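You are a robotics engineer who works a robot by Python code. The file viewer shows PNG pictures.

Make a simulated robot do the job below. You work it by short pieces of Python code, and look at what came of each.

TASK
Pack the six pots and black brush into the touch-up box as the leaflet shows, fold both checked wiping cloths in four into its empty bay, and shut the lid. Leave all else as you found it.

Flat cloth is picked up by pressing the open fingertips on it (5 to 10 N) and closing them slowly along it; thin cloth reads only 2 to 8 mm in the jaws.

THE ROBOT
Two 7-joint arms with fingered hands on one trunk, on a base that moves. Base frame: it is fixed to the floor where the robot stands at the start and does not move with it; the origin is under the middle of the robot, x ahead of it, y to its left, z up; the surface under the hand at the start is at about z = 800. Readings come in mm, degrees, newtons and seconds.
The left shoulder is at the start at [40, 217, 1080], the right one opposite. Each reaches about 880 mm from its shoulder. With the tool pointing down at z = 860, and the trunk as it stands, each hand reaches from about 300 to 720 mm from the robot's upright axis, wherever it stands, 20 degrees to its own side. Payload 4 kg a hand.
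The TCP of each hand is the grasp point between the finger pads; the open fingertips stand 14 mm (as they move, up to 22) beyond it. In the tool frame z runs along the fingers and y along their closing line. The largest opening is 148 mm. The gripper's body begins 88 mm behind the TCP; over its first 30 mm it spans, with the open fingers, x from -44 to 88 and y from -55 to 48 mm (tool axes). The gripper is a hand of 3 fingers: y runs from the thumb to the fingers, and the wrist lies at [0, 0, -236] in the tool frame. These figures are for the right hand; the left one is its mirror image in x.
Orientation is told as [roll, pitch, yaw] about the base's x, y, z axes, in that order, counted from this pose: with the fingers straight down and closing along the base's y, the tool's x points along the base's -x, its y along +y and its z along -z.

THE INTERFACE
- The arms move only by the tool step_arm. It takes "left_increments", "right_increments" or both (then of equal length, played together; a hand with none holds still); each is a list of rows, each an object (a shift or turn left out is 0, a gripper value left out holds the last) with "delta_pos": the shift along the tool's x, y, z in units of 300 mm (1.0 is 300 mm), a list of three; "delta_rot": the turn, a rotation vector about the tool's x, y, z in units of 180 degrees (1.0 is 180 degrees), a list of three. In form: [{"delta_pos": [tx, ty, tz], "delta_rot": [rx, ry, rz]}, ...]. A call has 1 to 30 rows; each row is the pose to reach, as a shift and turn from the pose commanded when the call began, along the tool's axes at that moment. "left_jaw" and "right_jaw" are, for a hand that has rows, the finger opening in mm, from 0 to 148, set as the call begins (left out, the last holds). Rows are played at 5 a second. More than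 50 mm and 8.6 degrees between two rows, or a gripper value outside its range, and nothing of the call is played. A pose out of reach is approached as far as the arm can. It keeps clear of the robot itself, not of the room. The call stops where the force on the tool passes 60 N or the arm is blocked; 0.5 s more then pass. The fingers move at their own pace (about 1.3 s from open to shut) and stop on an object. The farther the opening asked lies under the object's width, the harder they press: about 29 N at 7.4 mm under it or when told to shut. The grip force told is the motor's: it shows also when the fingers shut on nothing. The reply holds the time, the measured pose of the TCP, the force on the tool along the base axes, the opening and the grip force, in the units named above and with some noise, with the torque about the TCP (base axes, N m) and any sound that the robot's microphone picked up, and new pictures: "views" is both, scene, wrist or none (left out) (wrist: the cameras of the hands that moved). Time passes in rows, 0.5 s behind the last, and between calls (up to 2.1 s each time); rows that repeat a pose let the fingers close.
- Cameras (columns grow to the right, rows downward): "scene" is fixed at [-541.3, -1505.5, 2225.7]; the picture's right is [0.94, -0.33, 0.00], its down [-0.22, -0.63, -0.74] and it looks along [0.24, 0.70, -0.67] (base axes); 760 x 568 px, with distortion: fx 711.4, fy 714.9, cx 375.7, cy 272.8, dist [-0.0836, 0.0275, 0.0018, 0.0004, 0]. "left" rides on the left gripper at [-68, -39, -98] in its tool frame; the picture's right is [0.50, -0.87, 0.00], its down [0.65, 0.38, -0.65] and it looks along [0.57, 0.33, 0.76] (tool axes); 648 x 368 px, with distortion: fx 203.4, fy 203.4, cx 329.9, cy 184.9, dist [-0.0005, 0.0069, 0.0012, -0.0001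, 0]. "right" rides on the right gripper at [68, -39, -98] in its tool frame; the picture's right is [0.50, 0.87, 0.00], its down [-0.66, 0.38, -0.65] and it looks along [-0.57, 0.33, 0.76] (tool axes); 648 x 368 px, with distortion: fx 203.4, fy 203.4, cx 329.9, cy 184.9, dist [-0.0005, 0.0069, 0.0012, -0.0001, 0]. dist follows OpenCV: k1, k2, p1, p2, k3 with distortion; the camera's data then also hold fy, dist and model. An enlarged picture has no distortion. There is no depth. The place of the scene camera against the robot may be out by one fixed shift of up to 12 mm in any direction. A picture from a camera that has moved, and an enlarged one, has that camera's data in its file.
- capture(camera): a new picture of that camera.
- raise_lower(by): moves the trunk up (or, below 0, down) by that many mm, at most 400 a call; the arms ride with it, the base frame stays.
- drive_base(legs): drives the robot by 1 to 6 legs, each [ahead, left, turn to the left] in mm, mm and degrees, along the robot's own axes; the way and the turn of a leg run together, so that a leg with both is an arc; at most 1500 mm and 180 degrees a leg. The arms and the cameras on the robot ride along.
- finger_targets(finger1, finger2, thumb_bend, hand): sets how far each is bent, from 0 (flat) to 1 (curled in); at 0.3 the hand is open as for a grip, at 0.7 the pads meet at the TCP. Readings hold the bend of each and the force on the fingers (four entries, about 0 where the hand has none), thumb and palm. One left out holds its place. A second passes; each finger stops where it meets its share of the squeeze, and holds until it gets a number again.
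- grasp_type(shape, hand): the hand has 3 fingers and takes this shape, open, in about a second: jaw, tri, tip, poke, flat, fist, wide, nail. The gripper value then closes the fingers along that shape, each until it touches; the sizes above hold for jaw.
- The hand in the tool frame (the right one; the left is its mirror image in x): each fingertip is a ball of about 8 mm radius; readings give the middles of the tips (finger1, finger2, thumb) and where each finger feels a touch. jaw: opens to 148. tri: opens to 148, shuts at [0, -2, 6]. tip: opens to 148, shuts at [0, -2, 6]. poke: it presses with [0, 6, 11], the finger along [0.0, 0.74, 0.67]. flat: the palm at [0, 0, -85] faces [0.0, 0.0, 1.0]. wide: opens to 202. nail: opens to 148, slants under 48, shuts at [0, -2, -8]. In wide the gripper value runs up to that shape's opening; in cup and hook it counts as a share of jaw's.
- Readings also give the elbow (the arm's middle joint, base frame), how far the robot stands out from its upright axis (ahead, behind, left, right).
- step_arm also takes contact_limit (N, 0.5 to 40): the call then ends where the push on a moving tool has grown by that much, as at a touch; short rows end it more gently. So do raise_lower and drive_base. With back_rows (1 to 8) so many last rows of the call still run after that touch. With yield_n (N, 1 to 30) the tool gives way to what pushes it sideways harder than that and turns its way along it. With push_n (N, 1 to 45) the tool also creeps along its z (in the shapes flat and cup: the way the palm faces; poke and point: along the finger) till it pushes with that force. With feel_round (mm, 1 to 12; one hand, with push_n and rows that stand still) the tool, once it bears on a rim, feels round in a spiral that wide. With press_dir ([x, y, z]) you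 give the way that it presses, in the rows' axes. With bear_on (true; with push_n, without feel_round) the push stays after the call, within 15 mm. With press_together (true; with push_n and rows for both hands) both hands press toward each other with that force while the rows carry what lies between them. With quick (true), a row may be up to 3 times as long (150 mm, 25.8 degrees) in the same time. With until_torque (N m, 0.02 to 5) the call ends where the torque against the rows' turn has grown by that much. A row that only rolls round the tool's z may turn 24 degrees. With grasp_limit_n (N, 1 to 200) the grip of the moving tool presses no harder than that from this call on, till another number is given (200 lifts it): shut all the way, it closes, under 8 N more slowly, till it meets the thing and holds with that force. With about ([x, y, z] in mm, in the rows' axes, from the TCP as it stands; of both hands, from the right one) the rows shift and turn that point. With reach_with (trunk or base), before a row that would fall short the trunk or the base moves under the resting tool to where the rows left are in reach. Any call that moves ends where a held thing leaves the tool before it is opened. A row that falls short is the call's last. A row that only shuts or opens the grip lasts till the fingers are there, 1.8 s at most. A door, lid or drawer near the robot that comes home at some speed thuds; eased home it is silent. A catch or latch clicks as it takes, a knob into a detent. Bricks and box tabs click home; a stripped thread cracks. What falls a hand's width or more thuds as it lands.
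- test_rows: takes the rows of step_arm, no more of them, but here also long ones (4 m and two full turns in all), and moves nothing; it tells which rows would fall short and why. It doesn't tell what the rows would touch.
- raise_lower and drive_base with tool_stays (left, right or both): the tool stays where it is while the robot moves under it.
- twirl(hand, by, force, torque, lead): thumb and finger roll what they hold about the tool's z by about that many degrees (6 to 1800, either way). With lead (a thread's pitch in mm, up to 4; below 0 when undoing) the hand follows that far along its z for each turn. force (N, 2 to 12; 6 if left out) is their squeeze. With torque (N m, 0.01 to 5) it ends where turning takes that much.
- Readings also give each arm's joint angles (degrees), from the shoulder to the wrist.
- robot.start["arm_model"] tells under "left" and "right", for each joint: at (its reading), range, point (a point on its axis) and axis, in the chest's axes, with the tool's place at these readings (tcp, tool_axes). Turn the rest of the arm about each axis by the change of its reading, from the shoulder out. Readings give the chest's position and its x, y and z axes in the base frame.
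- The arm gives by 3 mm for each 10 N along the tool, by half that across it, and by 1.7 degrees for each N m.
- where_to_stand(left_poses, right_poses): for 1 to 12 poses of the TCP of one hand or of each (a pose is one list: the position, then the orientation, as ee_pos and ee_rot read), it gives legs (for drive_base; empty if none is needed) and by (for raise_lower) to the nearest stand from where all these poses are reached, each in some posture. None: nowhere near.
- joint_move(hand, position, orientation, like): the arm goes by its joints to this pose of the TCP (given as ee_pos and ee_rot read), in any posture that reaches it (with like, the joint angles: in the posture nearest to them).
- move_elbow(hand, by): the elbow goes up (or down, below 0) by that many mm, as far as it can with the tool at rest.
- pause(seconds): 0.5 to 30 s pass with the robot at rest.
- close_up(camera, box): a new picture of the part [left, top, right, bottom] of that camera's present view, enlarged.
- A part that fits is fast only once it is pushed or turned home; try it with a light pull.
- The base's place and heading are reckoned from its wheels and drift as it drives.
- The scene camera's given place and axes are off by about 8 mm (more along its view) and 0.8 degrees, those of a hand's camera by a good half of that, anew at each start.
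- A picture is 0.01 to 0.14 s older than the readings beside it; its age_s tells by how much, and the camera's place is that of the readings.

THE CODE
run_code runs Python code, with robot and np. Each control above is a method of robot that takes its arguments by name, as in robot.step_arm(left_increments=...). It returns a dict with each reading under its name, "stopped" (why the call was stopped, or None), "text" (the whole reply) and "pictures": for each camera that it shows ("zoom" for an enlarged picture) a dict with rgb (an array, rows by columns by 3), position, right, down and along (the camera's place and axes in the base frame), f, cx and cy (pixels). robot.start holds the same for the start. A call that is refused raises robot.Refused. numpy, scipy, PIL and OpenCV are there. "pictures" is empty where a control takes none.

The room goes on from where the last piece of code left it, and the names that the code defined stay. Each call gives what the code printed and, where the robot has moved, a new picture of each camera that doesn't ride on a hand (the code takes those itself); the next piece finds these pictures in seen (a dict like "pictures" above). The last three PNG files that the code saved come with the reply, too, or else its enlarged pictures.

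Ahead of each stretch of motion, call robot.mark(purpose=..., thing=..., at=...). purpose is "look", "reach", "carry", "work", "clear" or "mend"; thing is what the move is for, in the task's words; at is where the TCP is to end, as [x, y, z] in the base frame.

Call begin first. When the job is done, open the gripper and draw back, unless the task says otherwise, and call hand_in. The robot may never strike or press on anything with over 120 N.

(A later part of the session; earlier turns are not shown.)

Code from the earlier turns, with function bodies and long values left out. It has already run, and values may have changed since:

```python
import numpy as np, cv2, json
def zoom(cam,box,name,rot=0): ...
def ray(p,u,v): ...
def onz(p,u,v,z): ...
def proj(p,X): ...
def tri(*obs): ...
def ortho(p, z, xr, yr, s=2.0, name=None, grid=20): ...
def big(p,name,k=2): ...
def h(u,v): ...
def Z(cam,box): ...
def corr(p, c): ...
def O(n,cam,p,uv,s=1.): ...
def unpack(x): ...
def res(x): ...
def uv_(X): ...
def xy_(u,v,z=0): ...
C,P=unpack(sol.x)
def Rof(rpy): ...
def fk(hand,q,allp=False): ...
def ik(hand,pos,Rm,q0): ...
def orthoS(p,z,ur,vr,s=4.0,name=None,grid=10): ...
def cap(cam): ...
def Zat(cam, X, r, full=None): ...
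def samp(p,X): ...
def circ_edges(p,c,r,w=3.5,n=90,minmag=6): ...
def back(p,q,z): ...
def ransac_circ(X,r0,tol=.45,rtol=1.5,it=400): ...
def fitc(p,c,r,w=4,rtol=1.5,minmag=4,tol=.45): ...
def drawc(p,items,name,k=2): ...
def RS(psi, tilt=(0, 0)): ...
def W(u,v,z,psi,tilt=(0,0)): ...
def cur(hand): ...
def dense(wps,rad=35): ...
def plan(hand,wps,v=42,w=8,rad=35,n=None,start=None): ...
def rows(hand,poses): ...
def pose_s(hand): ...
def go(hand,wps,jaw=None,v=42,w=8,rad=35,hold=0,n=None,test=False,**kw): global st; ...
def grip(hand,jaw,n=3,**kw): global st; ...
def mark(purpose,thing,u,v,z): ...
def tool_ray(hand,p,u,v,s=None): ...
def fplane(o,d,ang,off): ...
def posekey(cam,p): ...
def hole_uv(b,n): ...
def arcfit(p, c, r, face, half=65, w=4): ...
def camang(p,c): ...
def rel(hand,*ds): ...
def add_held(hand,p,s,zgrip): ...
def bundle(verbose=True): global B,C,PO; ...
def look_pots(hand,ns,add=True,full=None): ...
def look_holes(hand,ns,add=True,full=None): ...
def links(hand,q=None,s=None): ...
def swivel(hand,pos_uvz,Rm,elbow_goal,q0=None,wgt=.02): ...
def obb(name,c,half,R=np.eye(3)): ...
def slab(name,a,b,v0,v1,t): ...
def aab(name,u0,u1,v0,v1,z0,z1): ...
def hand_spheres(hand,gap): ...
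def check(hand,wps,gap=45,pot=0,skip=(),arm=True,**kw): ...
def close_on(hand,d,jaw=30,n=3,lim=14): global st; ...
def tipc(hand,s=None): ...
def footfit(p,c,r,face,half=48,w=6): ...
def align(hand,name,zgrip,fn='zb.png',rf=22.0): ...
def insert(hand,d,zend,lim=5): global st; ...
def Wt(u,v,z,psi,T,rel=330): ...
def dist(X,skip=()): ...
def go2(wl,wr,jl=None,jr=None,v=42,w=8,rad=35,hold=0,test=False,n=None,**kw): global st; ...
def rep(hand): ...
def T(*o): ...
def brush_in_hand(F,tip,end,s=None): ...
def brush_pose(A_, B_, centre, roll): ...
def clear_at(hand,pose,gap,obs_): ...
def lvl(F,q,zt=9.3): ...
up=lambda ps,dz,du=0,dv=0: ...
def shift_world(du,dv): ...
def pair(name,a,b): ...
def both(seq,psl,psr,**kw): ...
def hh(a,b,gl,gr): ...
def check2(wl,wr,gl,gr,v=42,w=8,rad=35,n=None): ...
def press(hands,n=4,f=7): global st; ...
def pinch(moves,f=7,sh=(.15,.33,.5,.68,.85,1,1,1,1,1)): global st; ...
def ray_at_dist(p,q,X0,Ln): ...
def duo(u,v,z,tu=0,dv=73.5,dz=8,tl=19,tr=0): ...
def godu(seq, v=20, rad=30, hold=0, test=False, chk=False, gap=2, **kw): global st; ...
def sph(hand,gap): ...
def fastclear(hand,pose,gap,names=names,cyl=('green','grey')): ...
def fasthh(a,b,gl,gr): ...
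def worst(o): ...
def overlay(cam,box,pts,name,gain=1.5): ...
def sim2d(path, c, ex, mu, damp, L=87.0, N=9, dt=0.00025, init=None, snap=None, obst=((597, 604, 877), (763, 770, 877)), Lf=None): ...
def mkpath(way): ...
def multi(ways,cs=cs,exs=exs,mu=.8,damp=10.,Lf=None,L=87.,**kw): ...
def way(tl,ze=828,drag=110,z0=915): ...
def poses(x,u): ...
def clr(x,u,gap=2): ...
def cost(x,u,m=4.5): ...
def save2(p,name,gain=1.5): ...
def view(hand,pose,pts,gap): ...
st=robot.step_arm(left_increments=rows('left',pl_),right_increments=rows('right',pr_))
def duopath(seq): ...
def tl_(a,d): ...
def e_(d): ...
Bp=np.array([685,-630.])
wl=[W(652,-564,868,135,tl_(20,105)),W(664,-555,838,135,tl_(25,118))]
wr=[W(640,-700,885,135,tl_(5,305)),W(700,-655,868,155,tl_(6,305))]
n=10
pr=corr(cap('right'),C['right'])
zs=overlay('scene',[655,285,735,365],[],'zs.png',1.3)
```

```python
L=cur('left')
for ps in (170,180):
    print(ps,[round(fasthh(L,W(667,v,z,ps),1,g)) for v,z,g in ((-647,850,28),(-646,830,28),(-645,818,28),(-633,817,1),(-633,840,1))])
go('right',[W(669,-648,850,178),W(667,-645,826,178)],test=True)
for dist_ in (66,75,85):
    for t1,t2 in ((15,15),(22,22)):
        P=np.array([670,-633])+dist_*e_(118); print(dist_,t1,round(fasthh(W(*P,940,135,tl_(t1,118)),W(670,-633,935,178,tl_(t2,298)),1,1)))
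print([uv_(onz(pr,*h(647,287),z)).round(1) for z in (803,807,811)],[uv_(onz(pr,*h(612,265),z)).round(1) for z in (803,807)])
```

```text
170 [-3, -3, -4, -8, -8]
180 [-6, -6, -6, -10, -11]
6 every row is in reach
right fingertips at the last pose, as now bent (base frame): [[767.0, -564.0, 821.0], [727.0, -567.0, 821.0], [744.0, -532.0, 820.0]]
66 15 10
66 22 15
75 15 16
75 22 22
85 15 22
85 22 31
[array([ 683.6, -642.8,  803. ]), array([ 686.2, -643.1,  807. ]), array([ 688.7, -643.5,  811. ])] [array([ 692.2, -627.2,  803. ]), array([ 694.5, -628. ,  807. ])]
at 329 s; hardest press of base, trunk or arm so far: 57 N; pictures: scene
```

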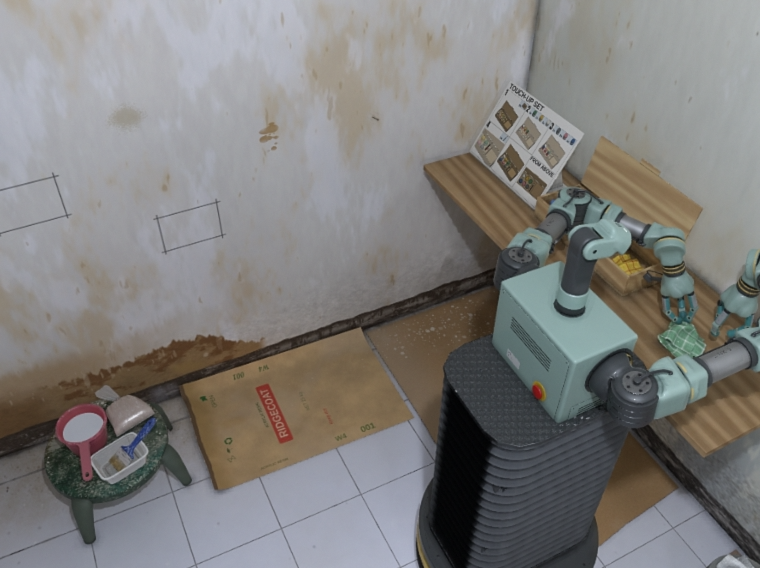

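```python
for v,t,ps,z in ((-555,35,135,838),(-548,35,135,838),(-542,30,135,838),(-542,35,135,838),(-548,33,150,838),(-548,33,150,832)):
    L=W(664,v,z,ps,tl_(t,100))
    print(v,t,ps,z,[round(fasthh(L,W(668,v_,z_,175),1,g)) for v_,z_,g in ((-647,850,28),(-645,818,28),(-633,817,1))],worst(fastclear('left',L,1,['rightw','front','back','lid'],())),worst(fastclear('left',L,1,['shelf'],())))
L=W(664,-546,836,148,tl_(33,100)); go('left',[L],test=True); check('left',[L],gap=1)
```

```text
-555 35 135 838 [5, 0, -4] ('rightw', 22.5) ('shelf', 22.1)
-548 35 135 838 [12, 7, 3] ('rightw', 15.5) ('shelf', 22.1)
-542 30 135 838 [14, 10, 7] ('rightw', 14.6) ('shelf', 22.2)
-542 35 135 838 [18, 12, 9] ('rightw', 9.5) ('shelf', 22.1)
-548 33 150 838 [15, 8, 5] ('rightw', 24.9) ('shelf', 21.3)
-548 33 150 832 [16, 8, 5] ('rightw', 24.6) ('shelf', 15.3)
5 every row is in reach
left fingertips at the last pose, as now bent (base frame): [[718.0, -461.0, 830.0], [733.0, -465.0, 836.0], [732.0, -455.0, 827.0]]
5 rows; [(('finger', 'shelf'), (np.float64(19.4), array([ 664., -546.,  836.]))), (('cam', 'rightw'), (np.float64(21.4), array([ 664., -546.,  836.])))]
 q min [  94.   35. -103.   99. -105.   56.   97.    0.] 
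 q max [  96.   39. -103.  103.  -89.   63.   98.    0.] 
 q end [  94.   39. -103.   99.  -89.   56.   97.    0.] elbow [ 480. -198. 1088.]
at 329 s; hardest press of base, trunk or arm so far: 57 N; pictures: scene
```

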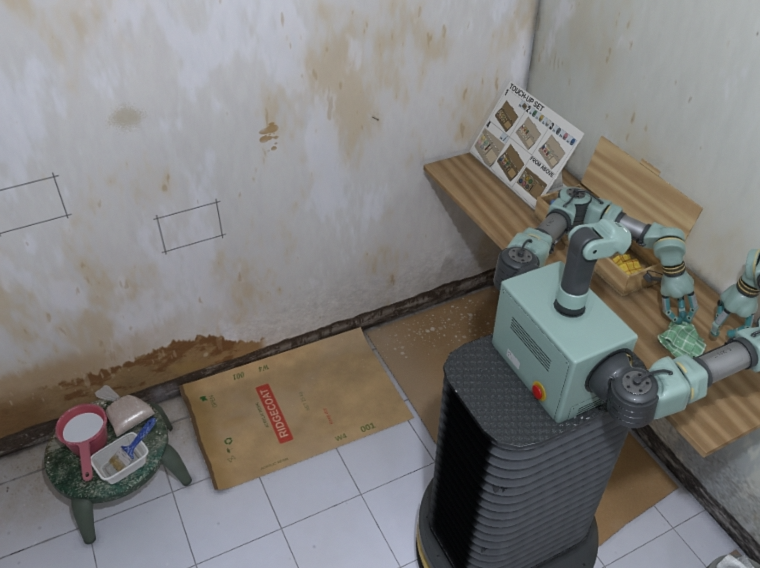

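```python
wl=[W(664,-544,836,150,tl_(33,100))]; wr=[W(672,-650,856,174),W(668.5,-646,834,176)]
n=7; print([round(fasthh(a,b,1,28)) for a,b in zip(plan('left',wl,n=n),plan('right',wr,n=n))])
go2(wl,wr,jr=28,n=n)
pr=corr(cap('right'),C['right']); big(pr,'r.png'); orthoS(pr,806,(620,720),(-690,-590),s=8,name='oR.png'); zs=overlay('scene',[670,305,730,360],[],'zs.png',1.3)
p,R=cur('right'); print([uv_(p+R@t).round(1) for t in np.array(st['right_fingertips'])])
```

```text
[41, 33, 24, 18, 17, 17, 15]
left t 330.8 uvz,psi,tilt [ 664.1 -543.3  835.7] 150.1 [-5.7 30.5] F [-0.6  0.4 -0.4] gap 0.1 grip 7.1 ff [0.0, 0.0, 0.0, 0.0, 0.0, 0.1] q [  79.   38.  -81.   96. -105.   74.   94.] elbow [ 470. -194. 1018.] stopped None
right t 330.8 uvz,psi,tilt [ 668.5 -645.1  833.7] 176.1 [-0.3  0.1] F [1.  0.8 0.6] gap 26.8 grip 0.0 ff [0.0, 0.0, 0.0, 0.1, 0.1, 0.0] q [  99.   11. -106.   78. -107.   93.  -50.] elbow [ 526. -870. 1122.] stopped None
[array([ 687.4, -657.4,  827.6]), array([ 648.9, -655.8,  827.6]), array([ 669.6, -623.7,  827.7])]
at 332 s; hardest press of base, trunk or arm so far: 57 N; pictures: scene, r.png, oR.png, zs.png
```

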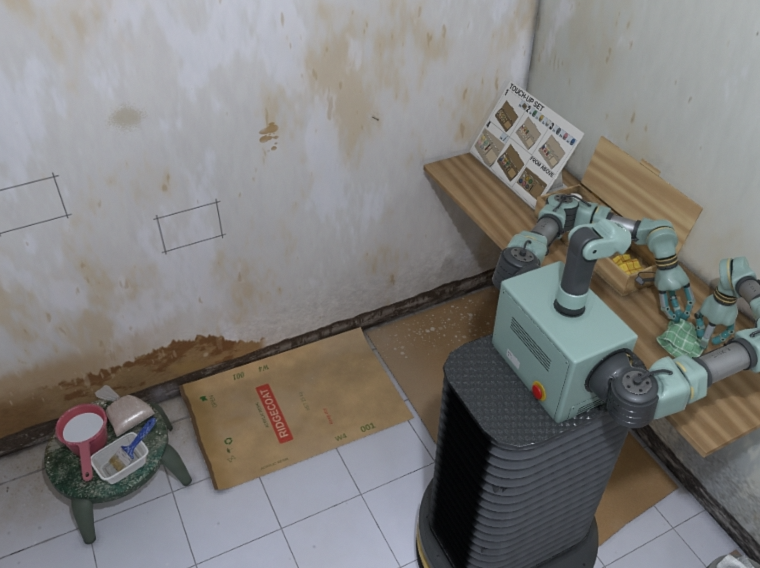

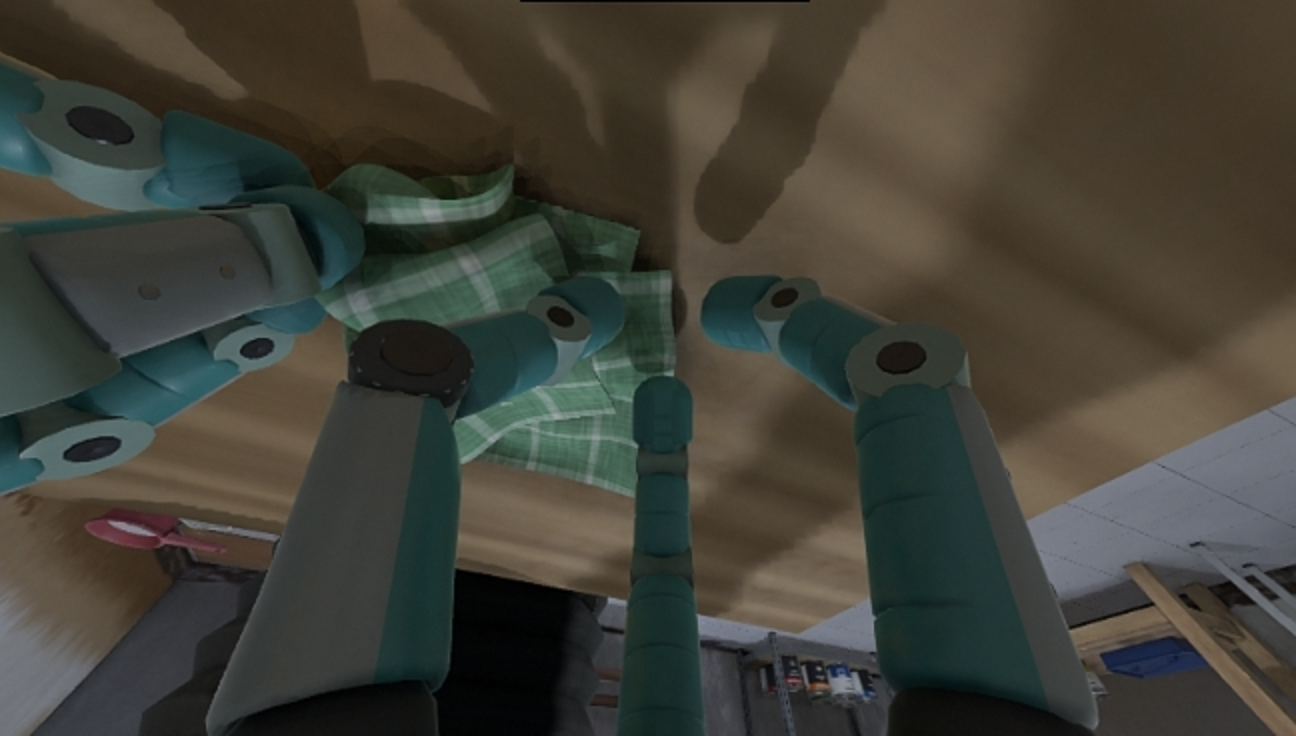

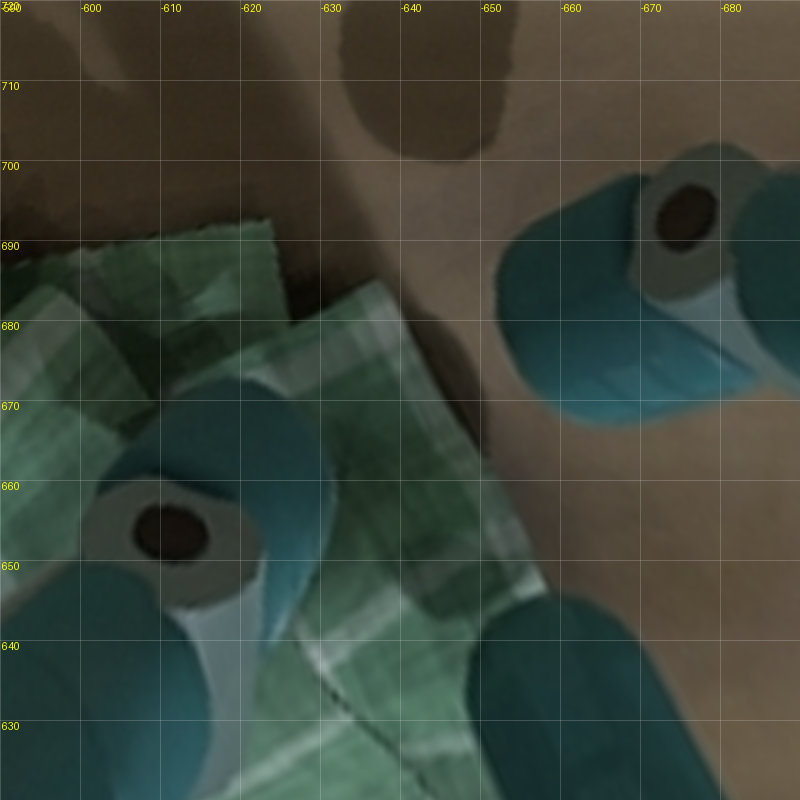

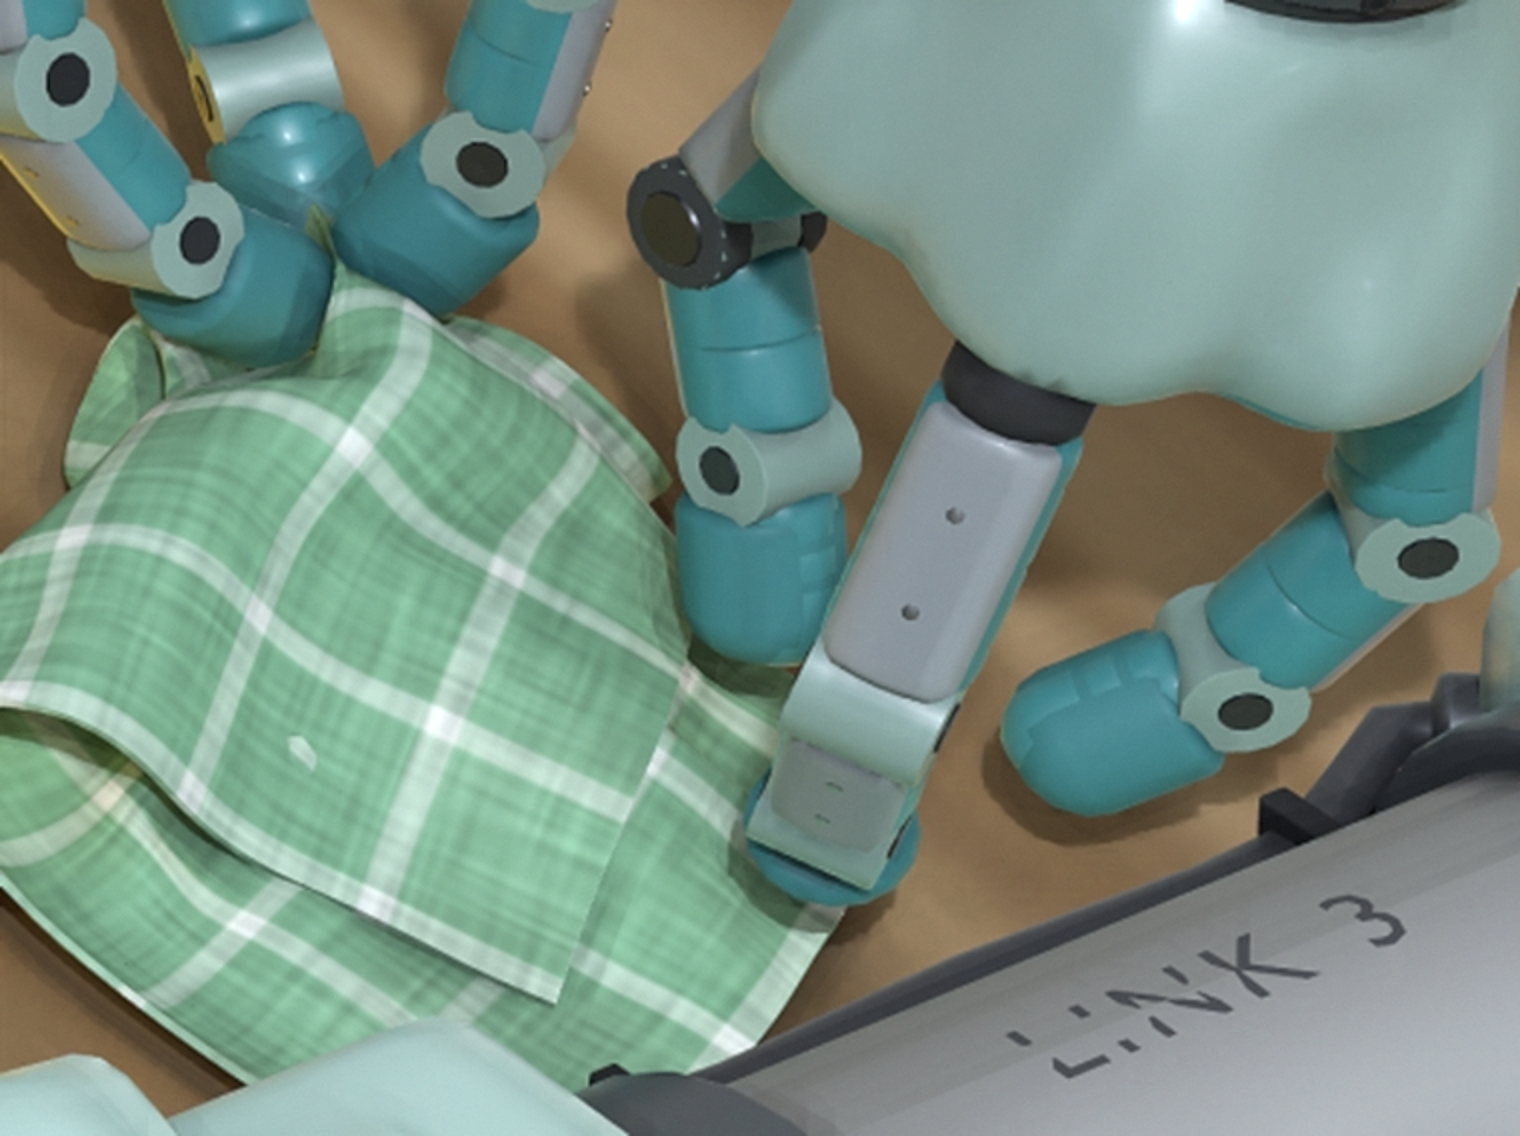

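```python
zr=overlay('right',[150,65,350,180],[],'zr.png',2.2)
zr2=overlay('right',[220,130,350,255],[],'zr2.png',2.2)
zl=overlay('left',[180,60,440,240],[],'zl.png',1.5)
```

```text
at 335 s; hardest press of base, trunk or arm so far: 57 N; pictures: zr.png, zr2.png, zl.png
```

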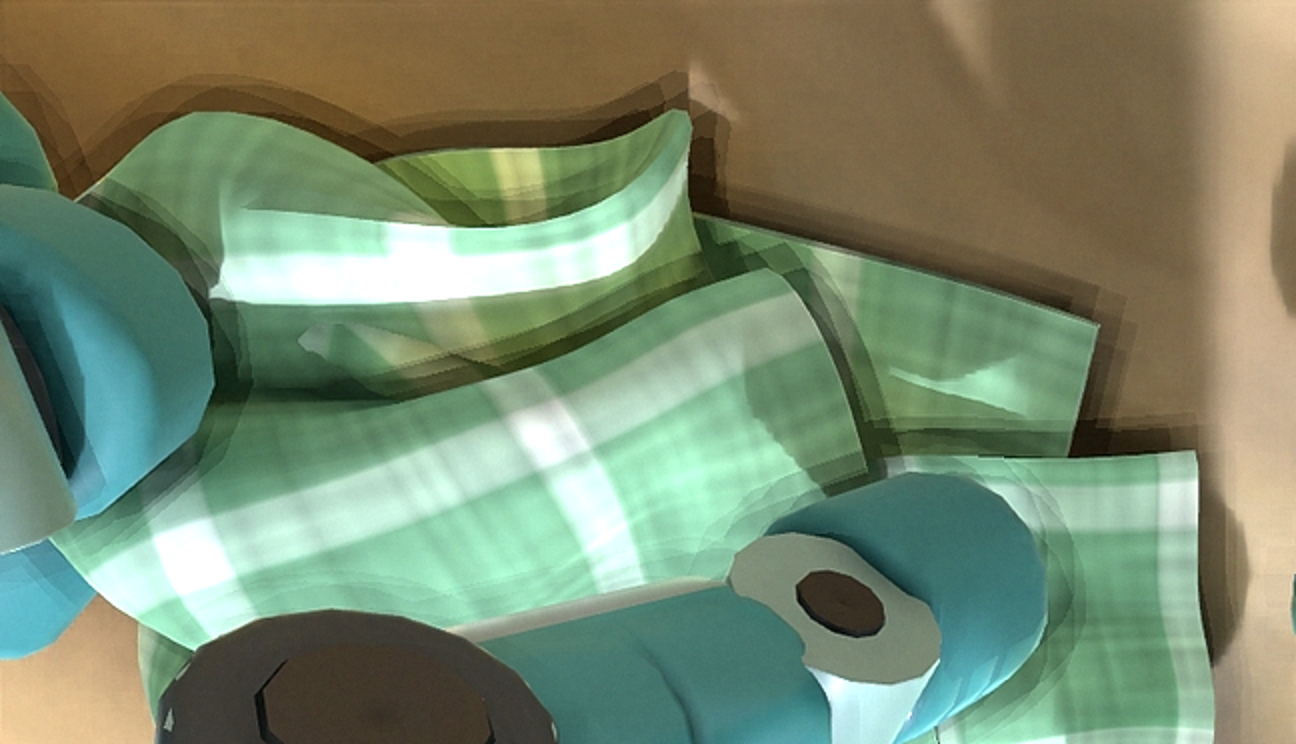

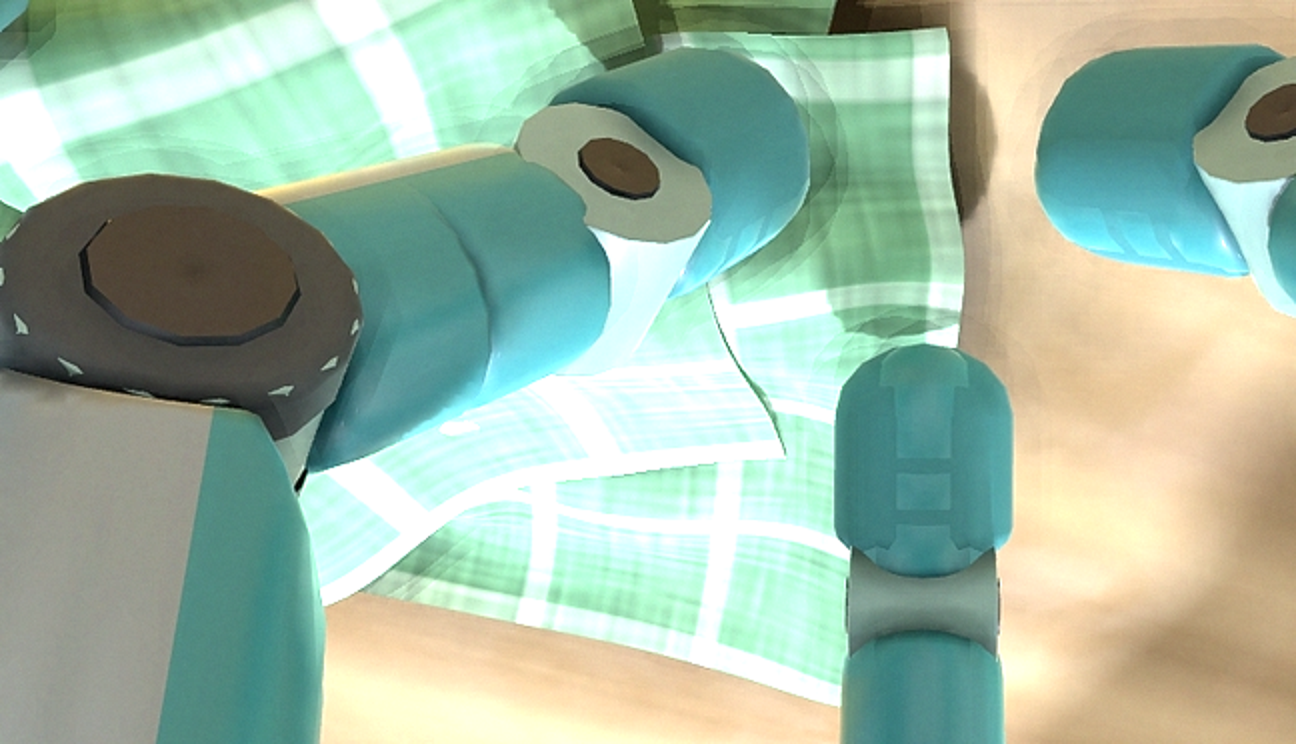

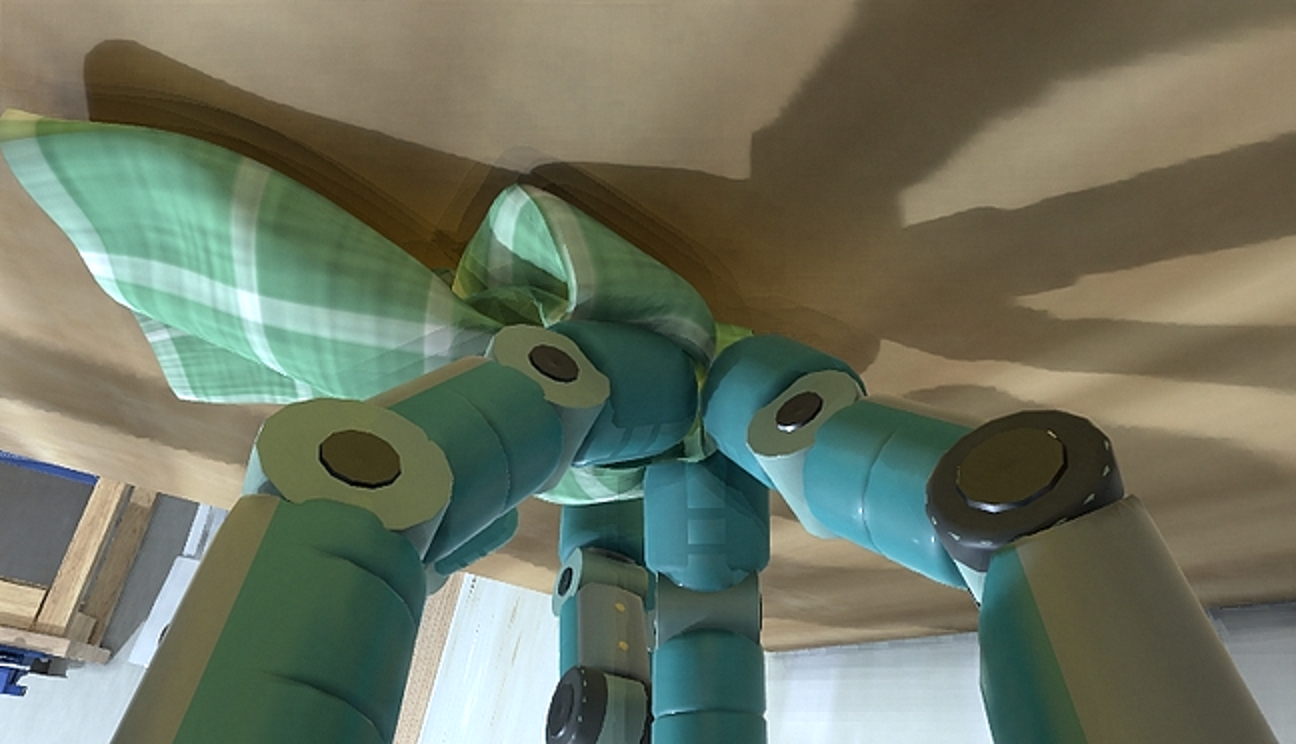

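```python
print(fasthh(cur('left'),W(668.5,-634,817,168),1,1))
go('right',[W(666.5,-644,820,168)],n=3)
press(['right'],n=3,f=6)
pinch({'right':(2,9.5,0)},f=6,sh=(.2,.45,.7,.9,1,1,1,1))
pr=corr(cap('right'),C['right']); zr=overlay('right',[190,70,420,220],[],'zr.png',1.9); zs=overlay('scene',[670,305,730,360],[],'zs.png',1.3)
```

```text
10.804899724723246
right t 338.3 uvz,psi,tilt [ 667.1 -645.3  820. ] 168.0 [-0.  -0.2] F [-0.3 -0.1  0. ] gap 26.8 grip 0.0 ff [0.0, 0.0, 0.1, 0.0, 0.0, 0.0] q [  97.   11. -106.   78. -108.   93.  -41.] elbow [ 526. -871. 1110.] stopped None
right t 339.5 uvz,psi,tilt [ 668.7 -645.   816.9] 168.0 [-0.1 -0.3] F [-1.5  0.5  5.8] gap 28.1 grip 0.1 ff [0.0, 0.0, 0.0, 0.0, 0.0, 0.1] q [  96.   11. -106.   78. -108.   92.  -41.] elbow [ 526. -874. 1106.] stopped None
right t 341.3 uvz,psi,tilt [ 671.  -634.9  817.7] 168.1 [-0.2 -0.3] F [-0.1 -0.9  5.2] gap 0.1 grip 7.4 ff [0.0, 0.0, 0.0, 0.0, 0.0, 0.0] q [  96.   10. -106.   76. -108.   92.  -42.] elbow [ 528. -860. 1105.] stopped None
   tips [[5.9, 5.5, 7.4], [-7.2, 5.0, 6.2], [0.4, -7.9, 6.7]]
at 341 s; hardest press of base, trunk or arm so far: 57 N; pictures: scene, zr.png, zs.png
```

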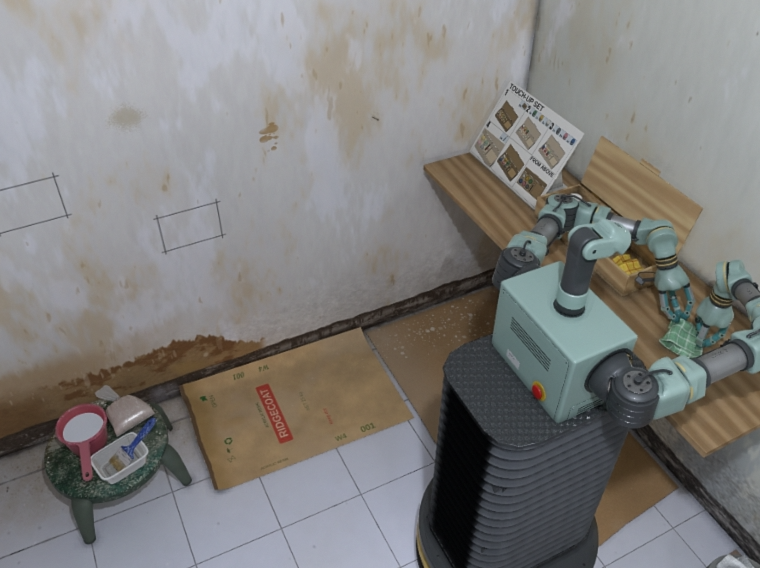

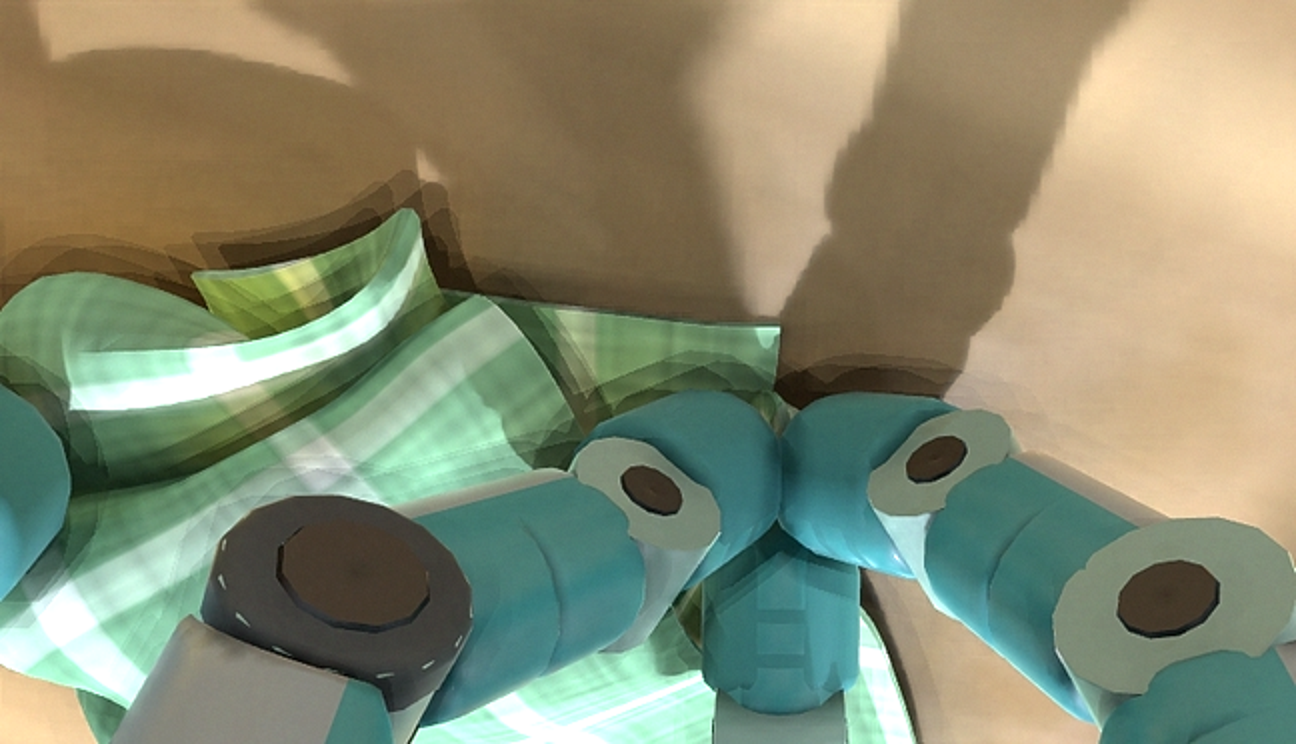

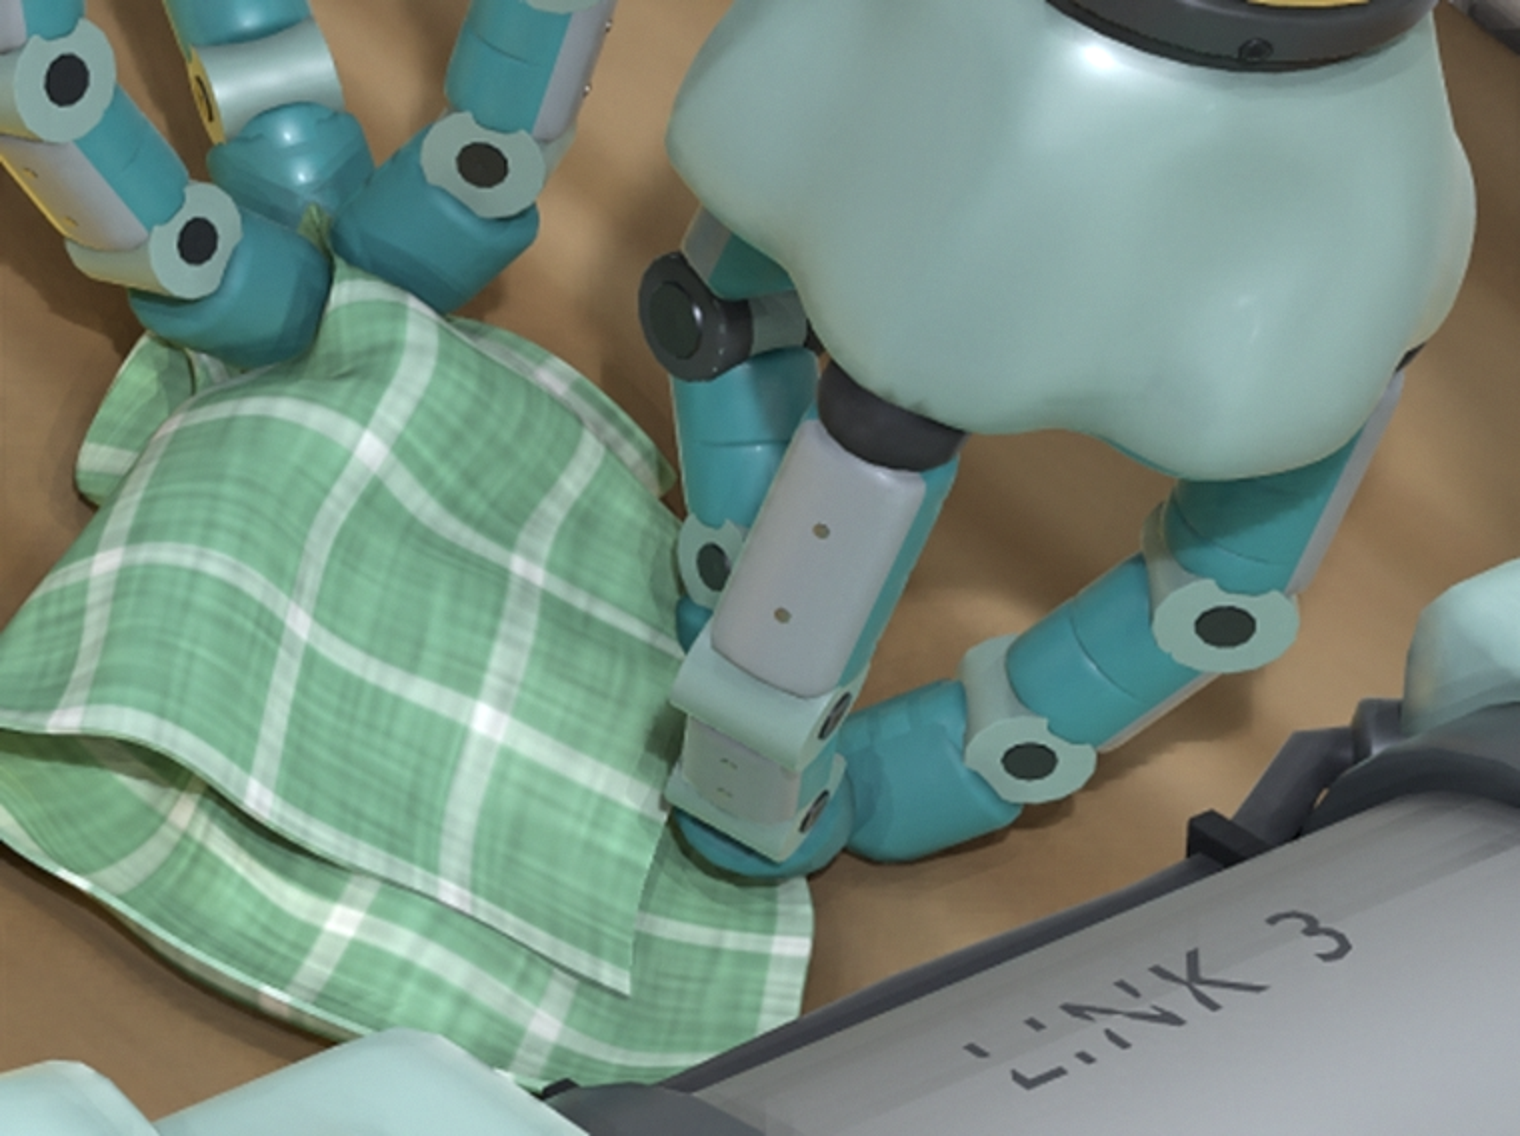

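```python
def two(u,v,z,d=110,sp=80,dz=4,tl=16,tr=14,lean=0,pl_=6,pr_=50):
    f=np.array(tl_(lean,d-90)); P=np.array([u,v])+sp*e_(d)
    return W(*P,z+dz,d+pl_,np.array(tl_(tl,d))+f),W(u,v,z,d+pr_,np.array(tl_(tr,d+180))+f)
seq=[two(668,-637,865,d=98,sp=90,dz=12,tl=26,tr=8,pl_=42,pr_=68),two(650,-645,915,d=106,sp=84,dz=6,tl=20,tr=12,pl_=18,pr_=56),two(630,-652,952)]
wl=[s[0] for s in seq]; wr=[s[1] for s in seq]
n=10; print([round(fasthh(a,b,1,1)) for a,b in zip(plan('left',wl,n=n),plan('right',wr,n=n))]); go2(wl,wr,n=n,test=True)
mark('mend','green checked cloth: pull its inner half back into the fold',630,-652,952)
go2(wl,wr,n=n)
pr=corr(cap('right'),C['right']); pl=corr(cap('left'),C['left']); zr=overlay('right',[170,20,480,230],[],'zr.png',1.5); zl=overlay('left',[170,20,480,230],[],'zl.png',1.4); zs=overlay('scene',[660,285,745,375],[],'zs.png',1.3)
```

```text
[12, 12, 13, 14, 16, 19, 21, 27, 29, 30]
10 every row is in reach
left fingertips at the last pose, as now bent (base frame): [[662.0, -491.0, 946.0], [671.0, -504.0, 953.0], [677.0, -492.0, 949.0]]
right fingertips at the last pose, as now bent (base frame): [[712.0, -570.0, 939.0], [699.0, -567.0, 943.0], [709.0, -556.0, 943.0]]
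left t 343.9 uvz,psi,tilt [ 602.1 -577.   954.5] 115.8 [-5.4 14.9] F [-0.   0.6 -0.1] gap 0.1 grip 7.8 ff [0.1, 0.0, 0.1, 0.0, 0.0, 0.0] q [ 103.   29.  -88.  105. -107.   94.   75.] elbow [ 492. -242. 1149.] stopped None
right t 343.9 uvz,psi,tilt [ 630.  -652.   949.4] 159.6 [  5.  -12.9] F [-0.4 -0.2 -0.1] gap 0.1 grip 7.5 ff [0.0, 0.0, 0.0, 0.0, 0.1, 0.0] q [105.  21. -95.  86. -96.  99. -37.] elbow [ 503. -934. 1165.] stopped None
at 345 s; hardest press of base, trunk or arm so far: 57 N; pictures: scene, zr.png, zl.png, zs.png
```

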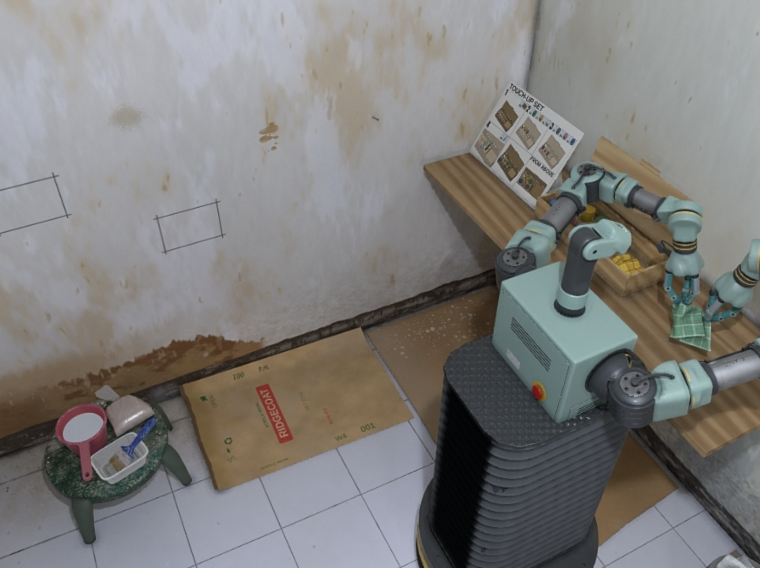

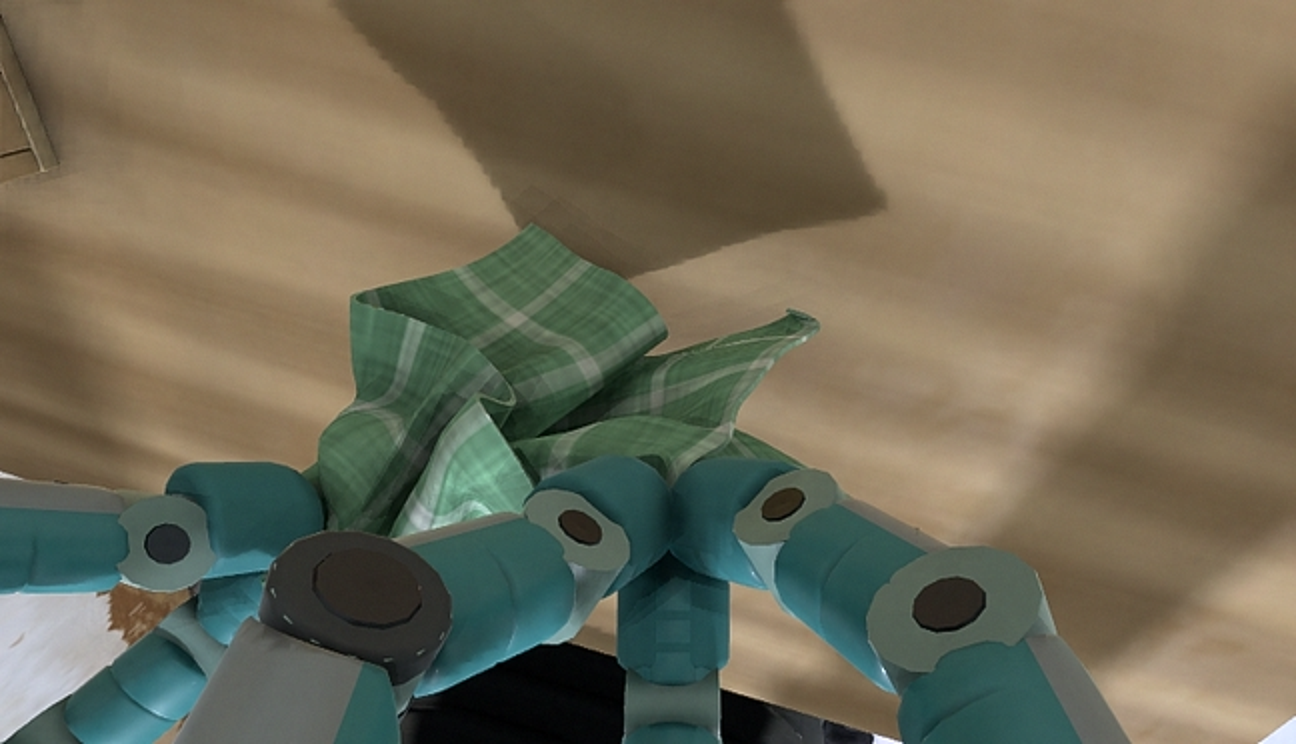

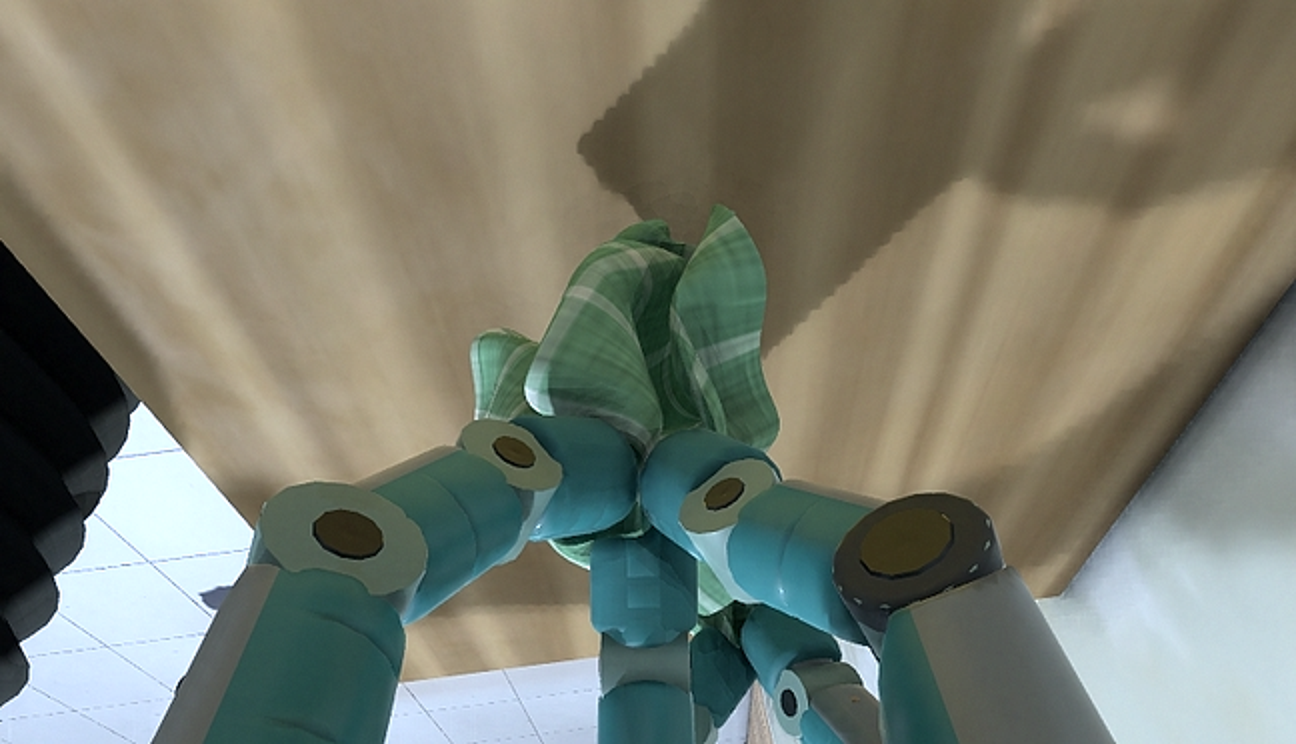

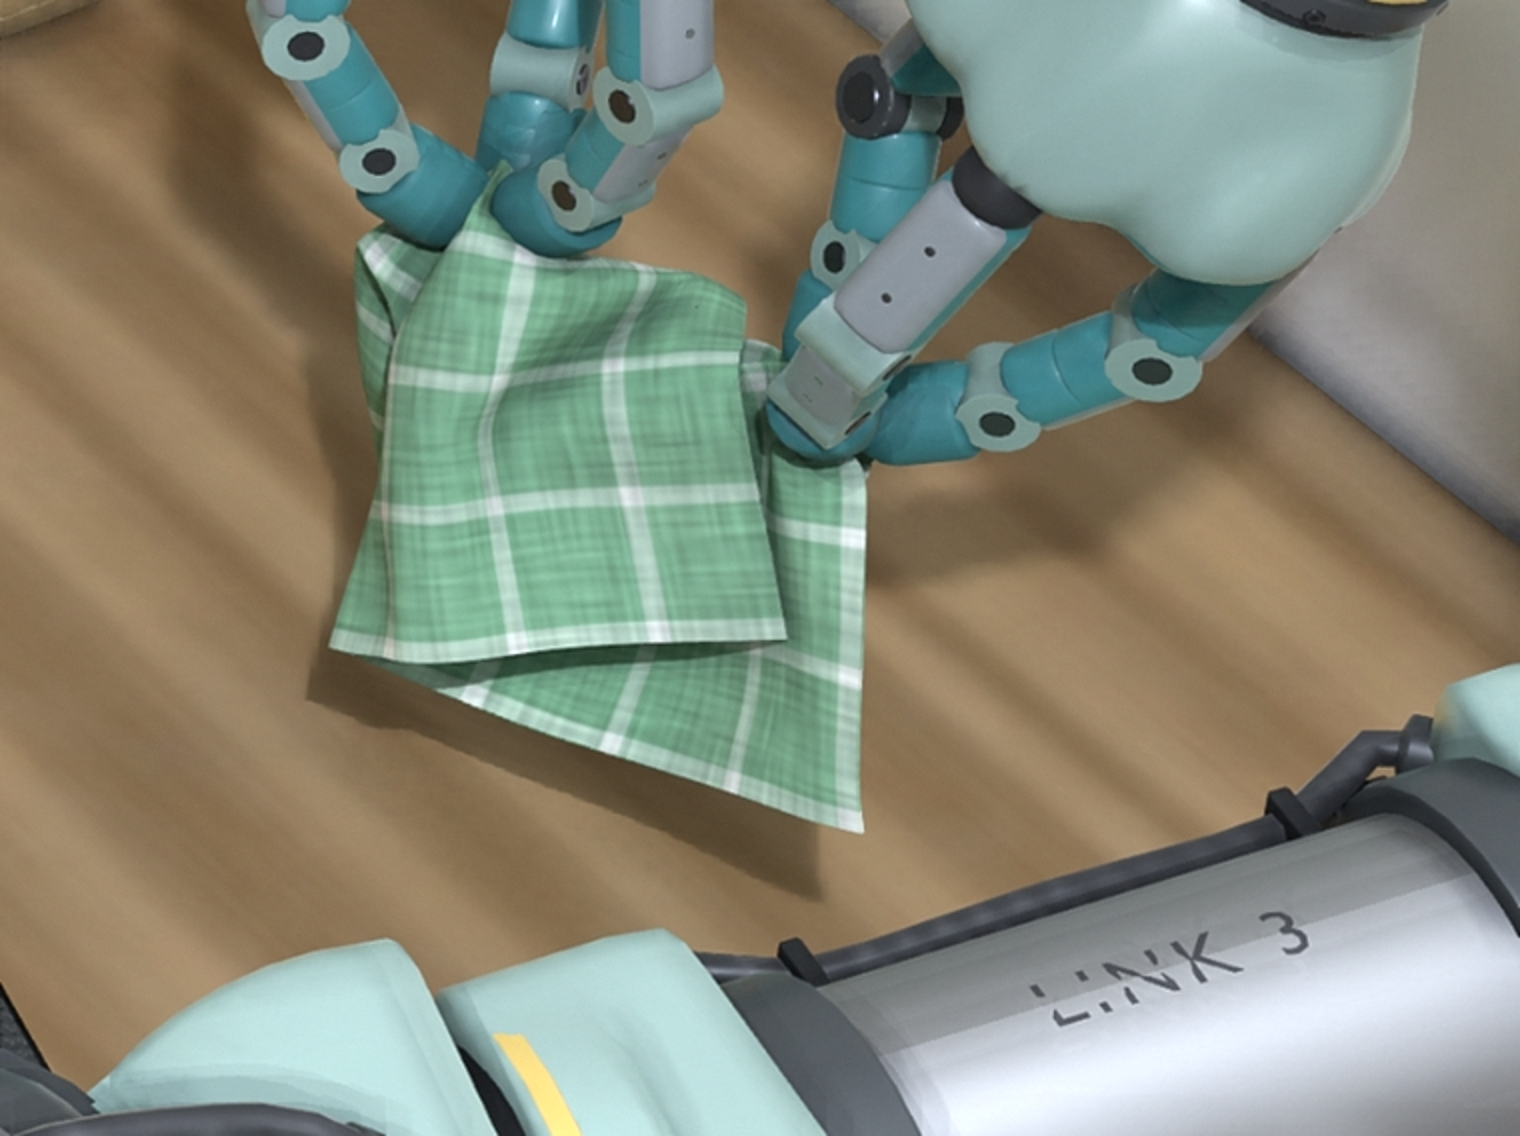

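```python
def loc(X,d=110,o=(630,-652)):
    X=np.array(X); r=X[:2]-np.array(o); return np.array([r@e_(d-90),r@e_(d),X[2]]).round()
for nme,a,b in [('inner corner',(zs,(862,830)),(zr,(815,325))),('top tube end',(zs,(330,645)),(zl,(478,342))),('closed',(zs,(372,235)),(zl,(535,400))),('OBc',(zr,(532,224)),(zl,(665,225))),('OBc2',(zr,(532,224)),(zl,(720,205))),('conv',(zr,(355,295)),(zl,(720,205))),('lobe tip',(zr,(480,398)),(zs,(745,305))),('inner s1',(zs,(858,678)),(zr,(765,372))),('inner s2',(zs,(862,540)),(zr,(730,435)))]:
    X,e=T(a,b); print(nme,X,loc(X),e)
print('OTc',[loc(uv_(onz(zs,*h(785,638),z))) for z in (850,865,880,895)])
print('OT s2 end',[loc(uv_(onz(zs,*h(741,357),z))) for z in (910,925,940)])
zr2=overlay('right',[220,70,420,190],[],'zr.png',2.3)
```

```text
inner corner [ 631.2 -672.4  833.1] [ -6. -20. 833.] [8.6, 8.6]
top tube end [ 557.7 -602.9  851.8] [-51.  71. 852.] [4.0, 4.0]
closed [ 581.6 -561.1  927.6] [-14. 102. 928.] [3.8, 3.8]
OBc [ 625.9 -584.2  833.4] [ 19.  65. 833.] [9.1, 9.1]
OBc2 [ 634.4 -582.7  836.5] [ 28.  64. 836.] [1.4, 1.4]
conv [ 626.2 -556.5  883.7] [ 29.  91. 884.] [1.0, 1.0]
lobe tip [ 636.5 -607.3  924. ] [ 21.  40. 924.] [0.9, 0.9]
inner s1 [ 630.3 -661.   868. ] [ -3.  -9. 868.] [6.2, 6.2]
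inner s2 [ 629.3 -654.3  900.6] [ -1.  -2. 901.] [2.3, 2.3]
OTc [array([ 17.,   5., 850.]), array([ -0.,   2., 865.]), array([-17.,  -1., 880.]), array([-34.,  -4., 895.])]
OT s2 end [array([ 22.,  36., 910.]), array([  4.,  32., 925.]), array([-14.,  29., 940.])]
at 345 s; hardest press of base, trunk or arm so far: 57 N; pictures: zr.png
```

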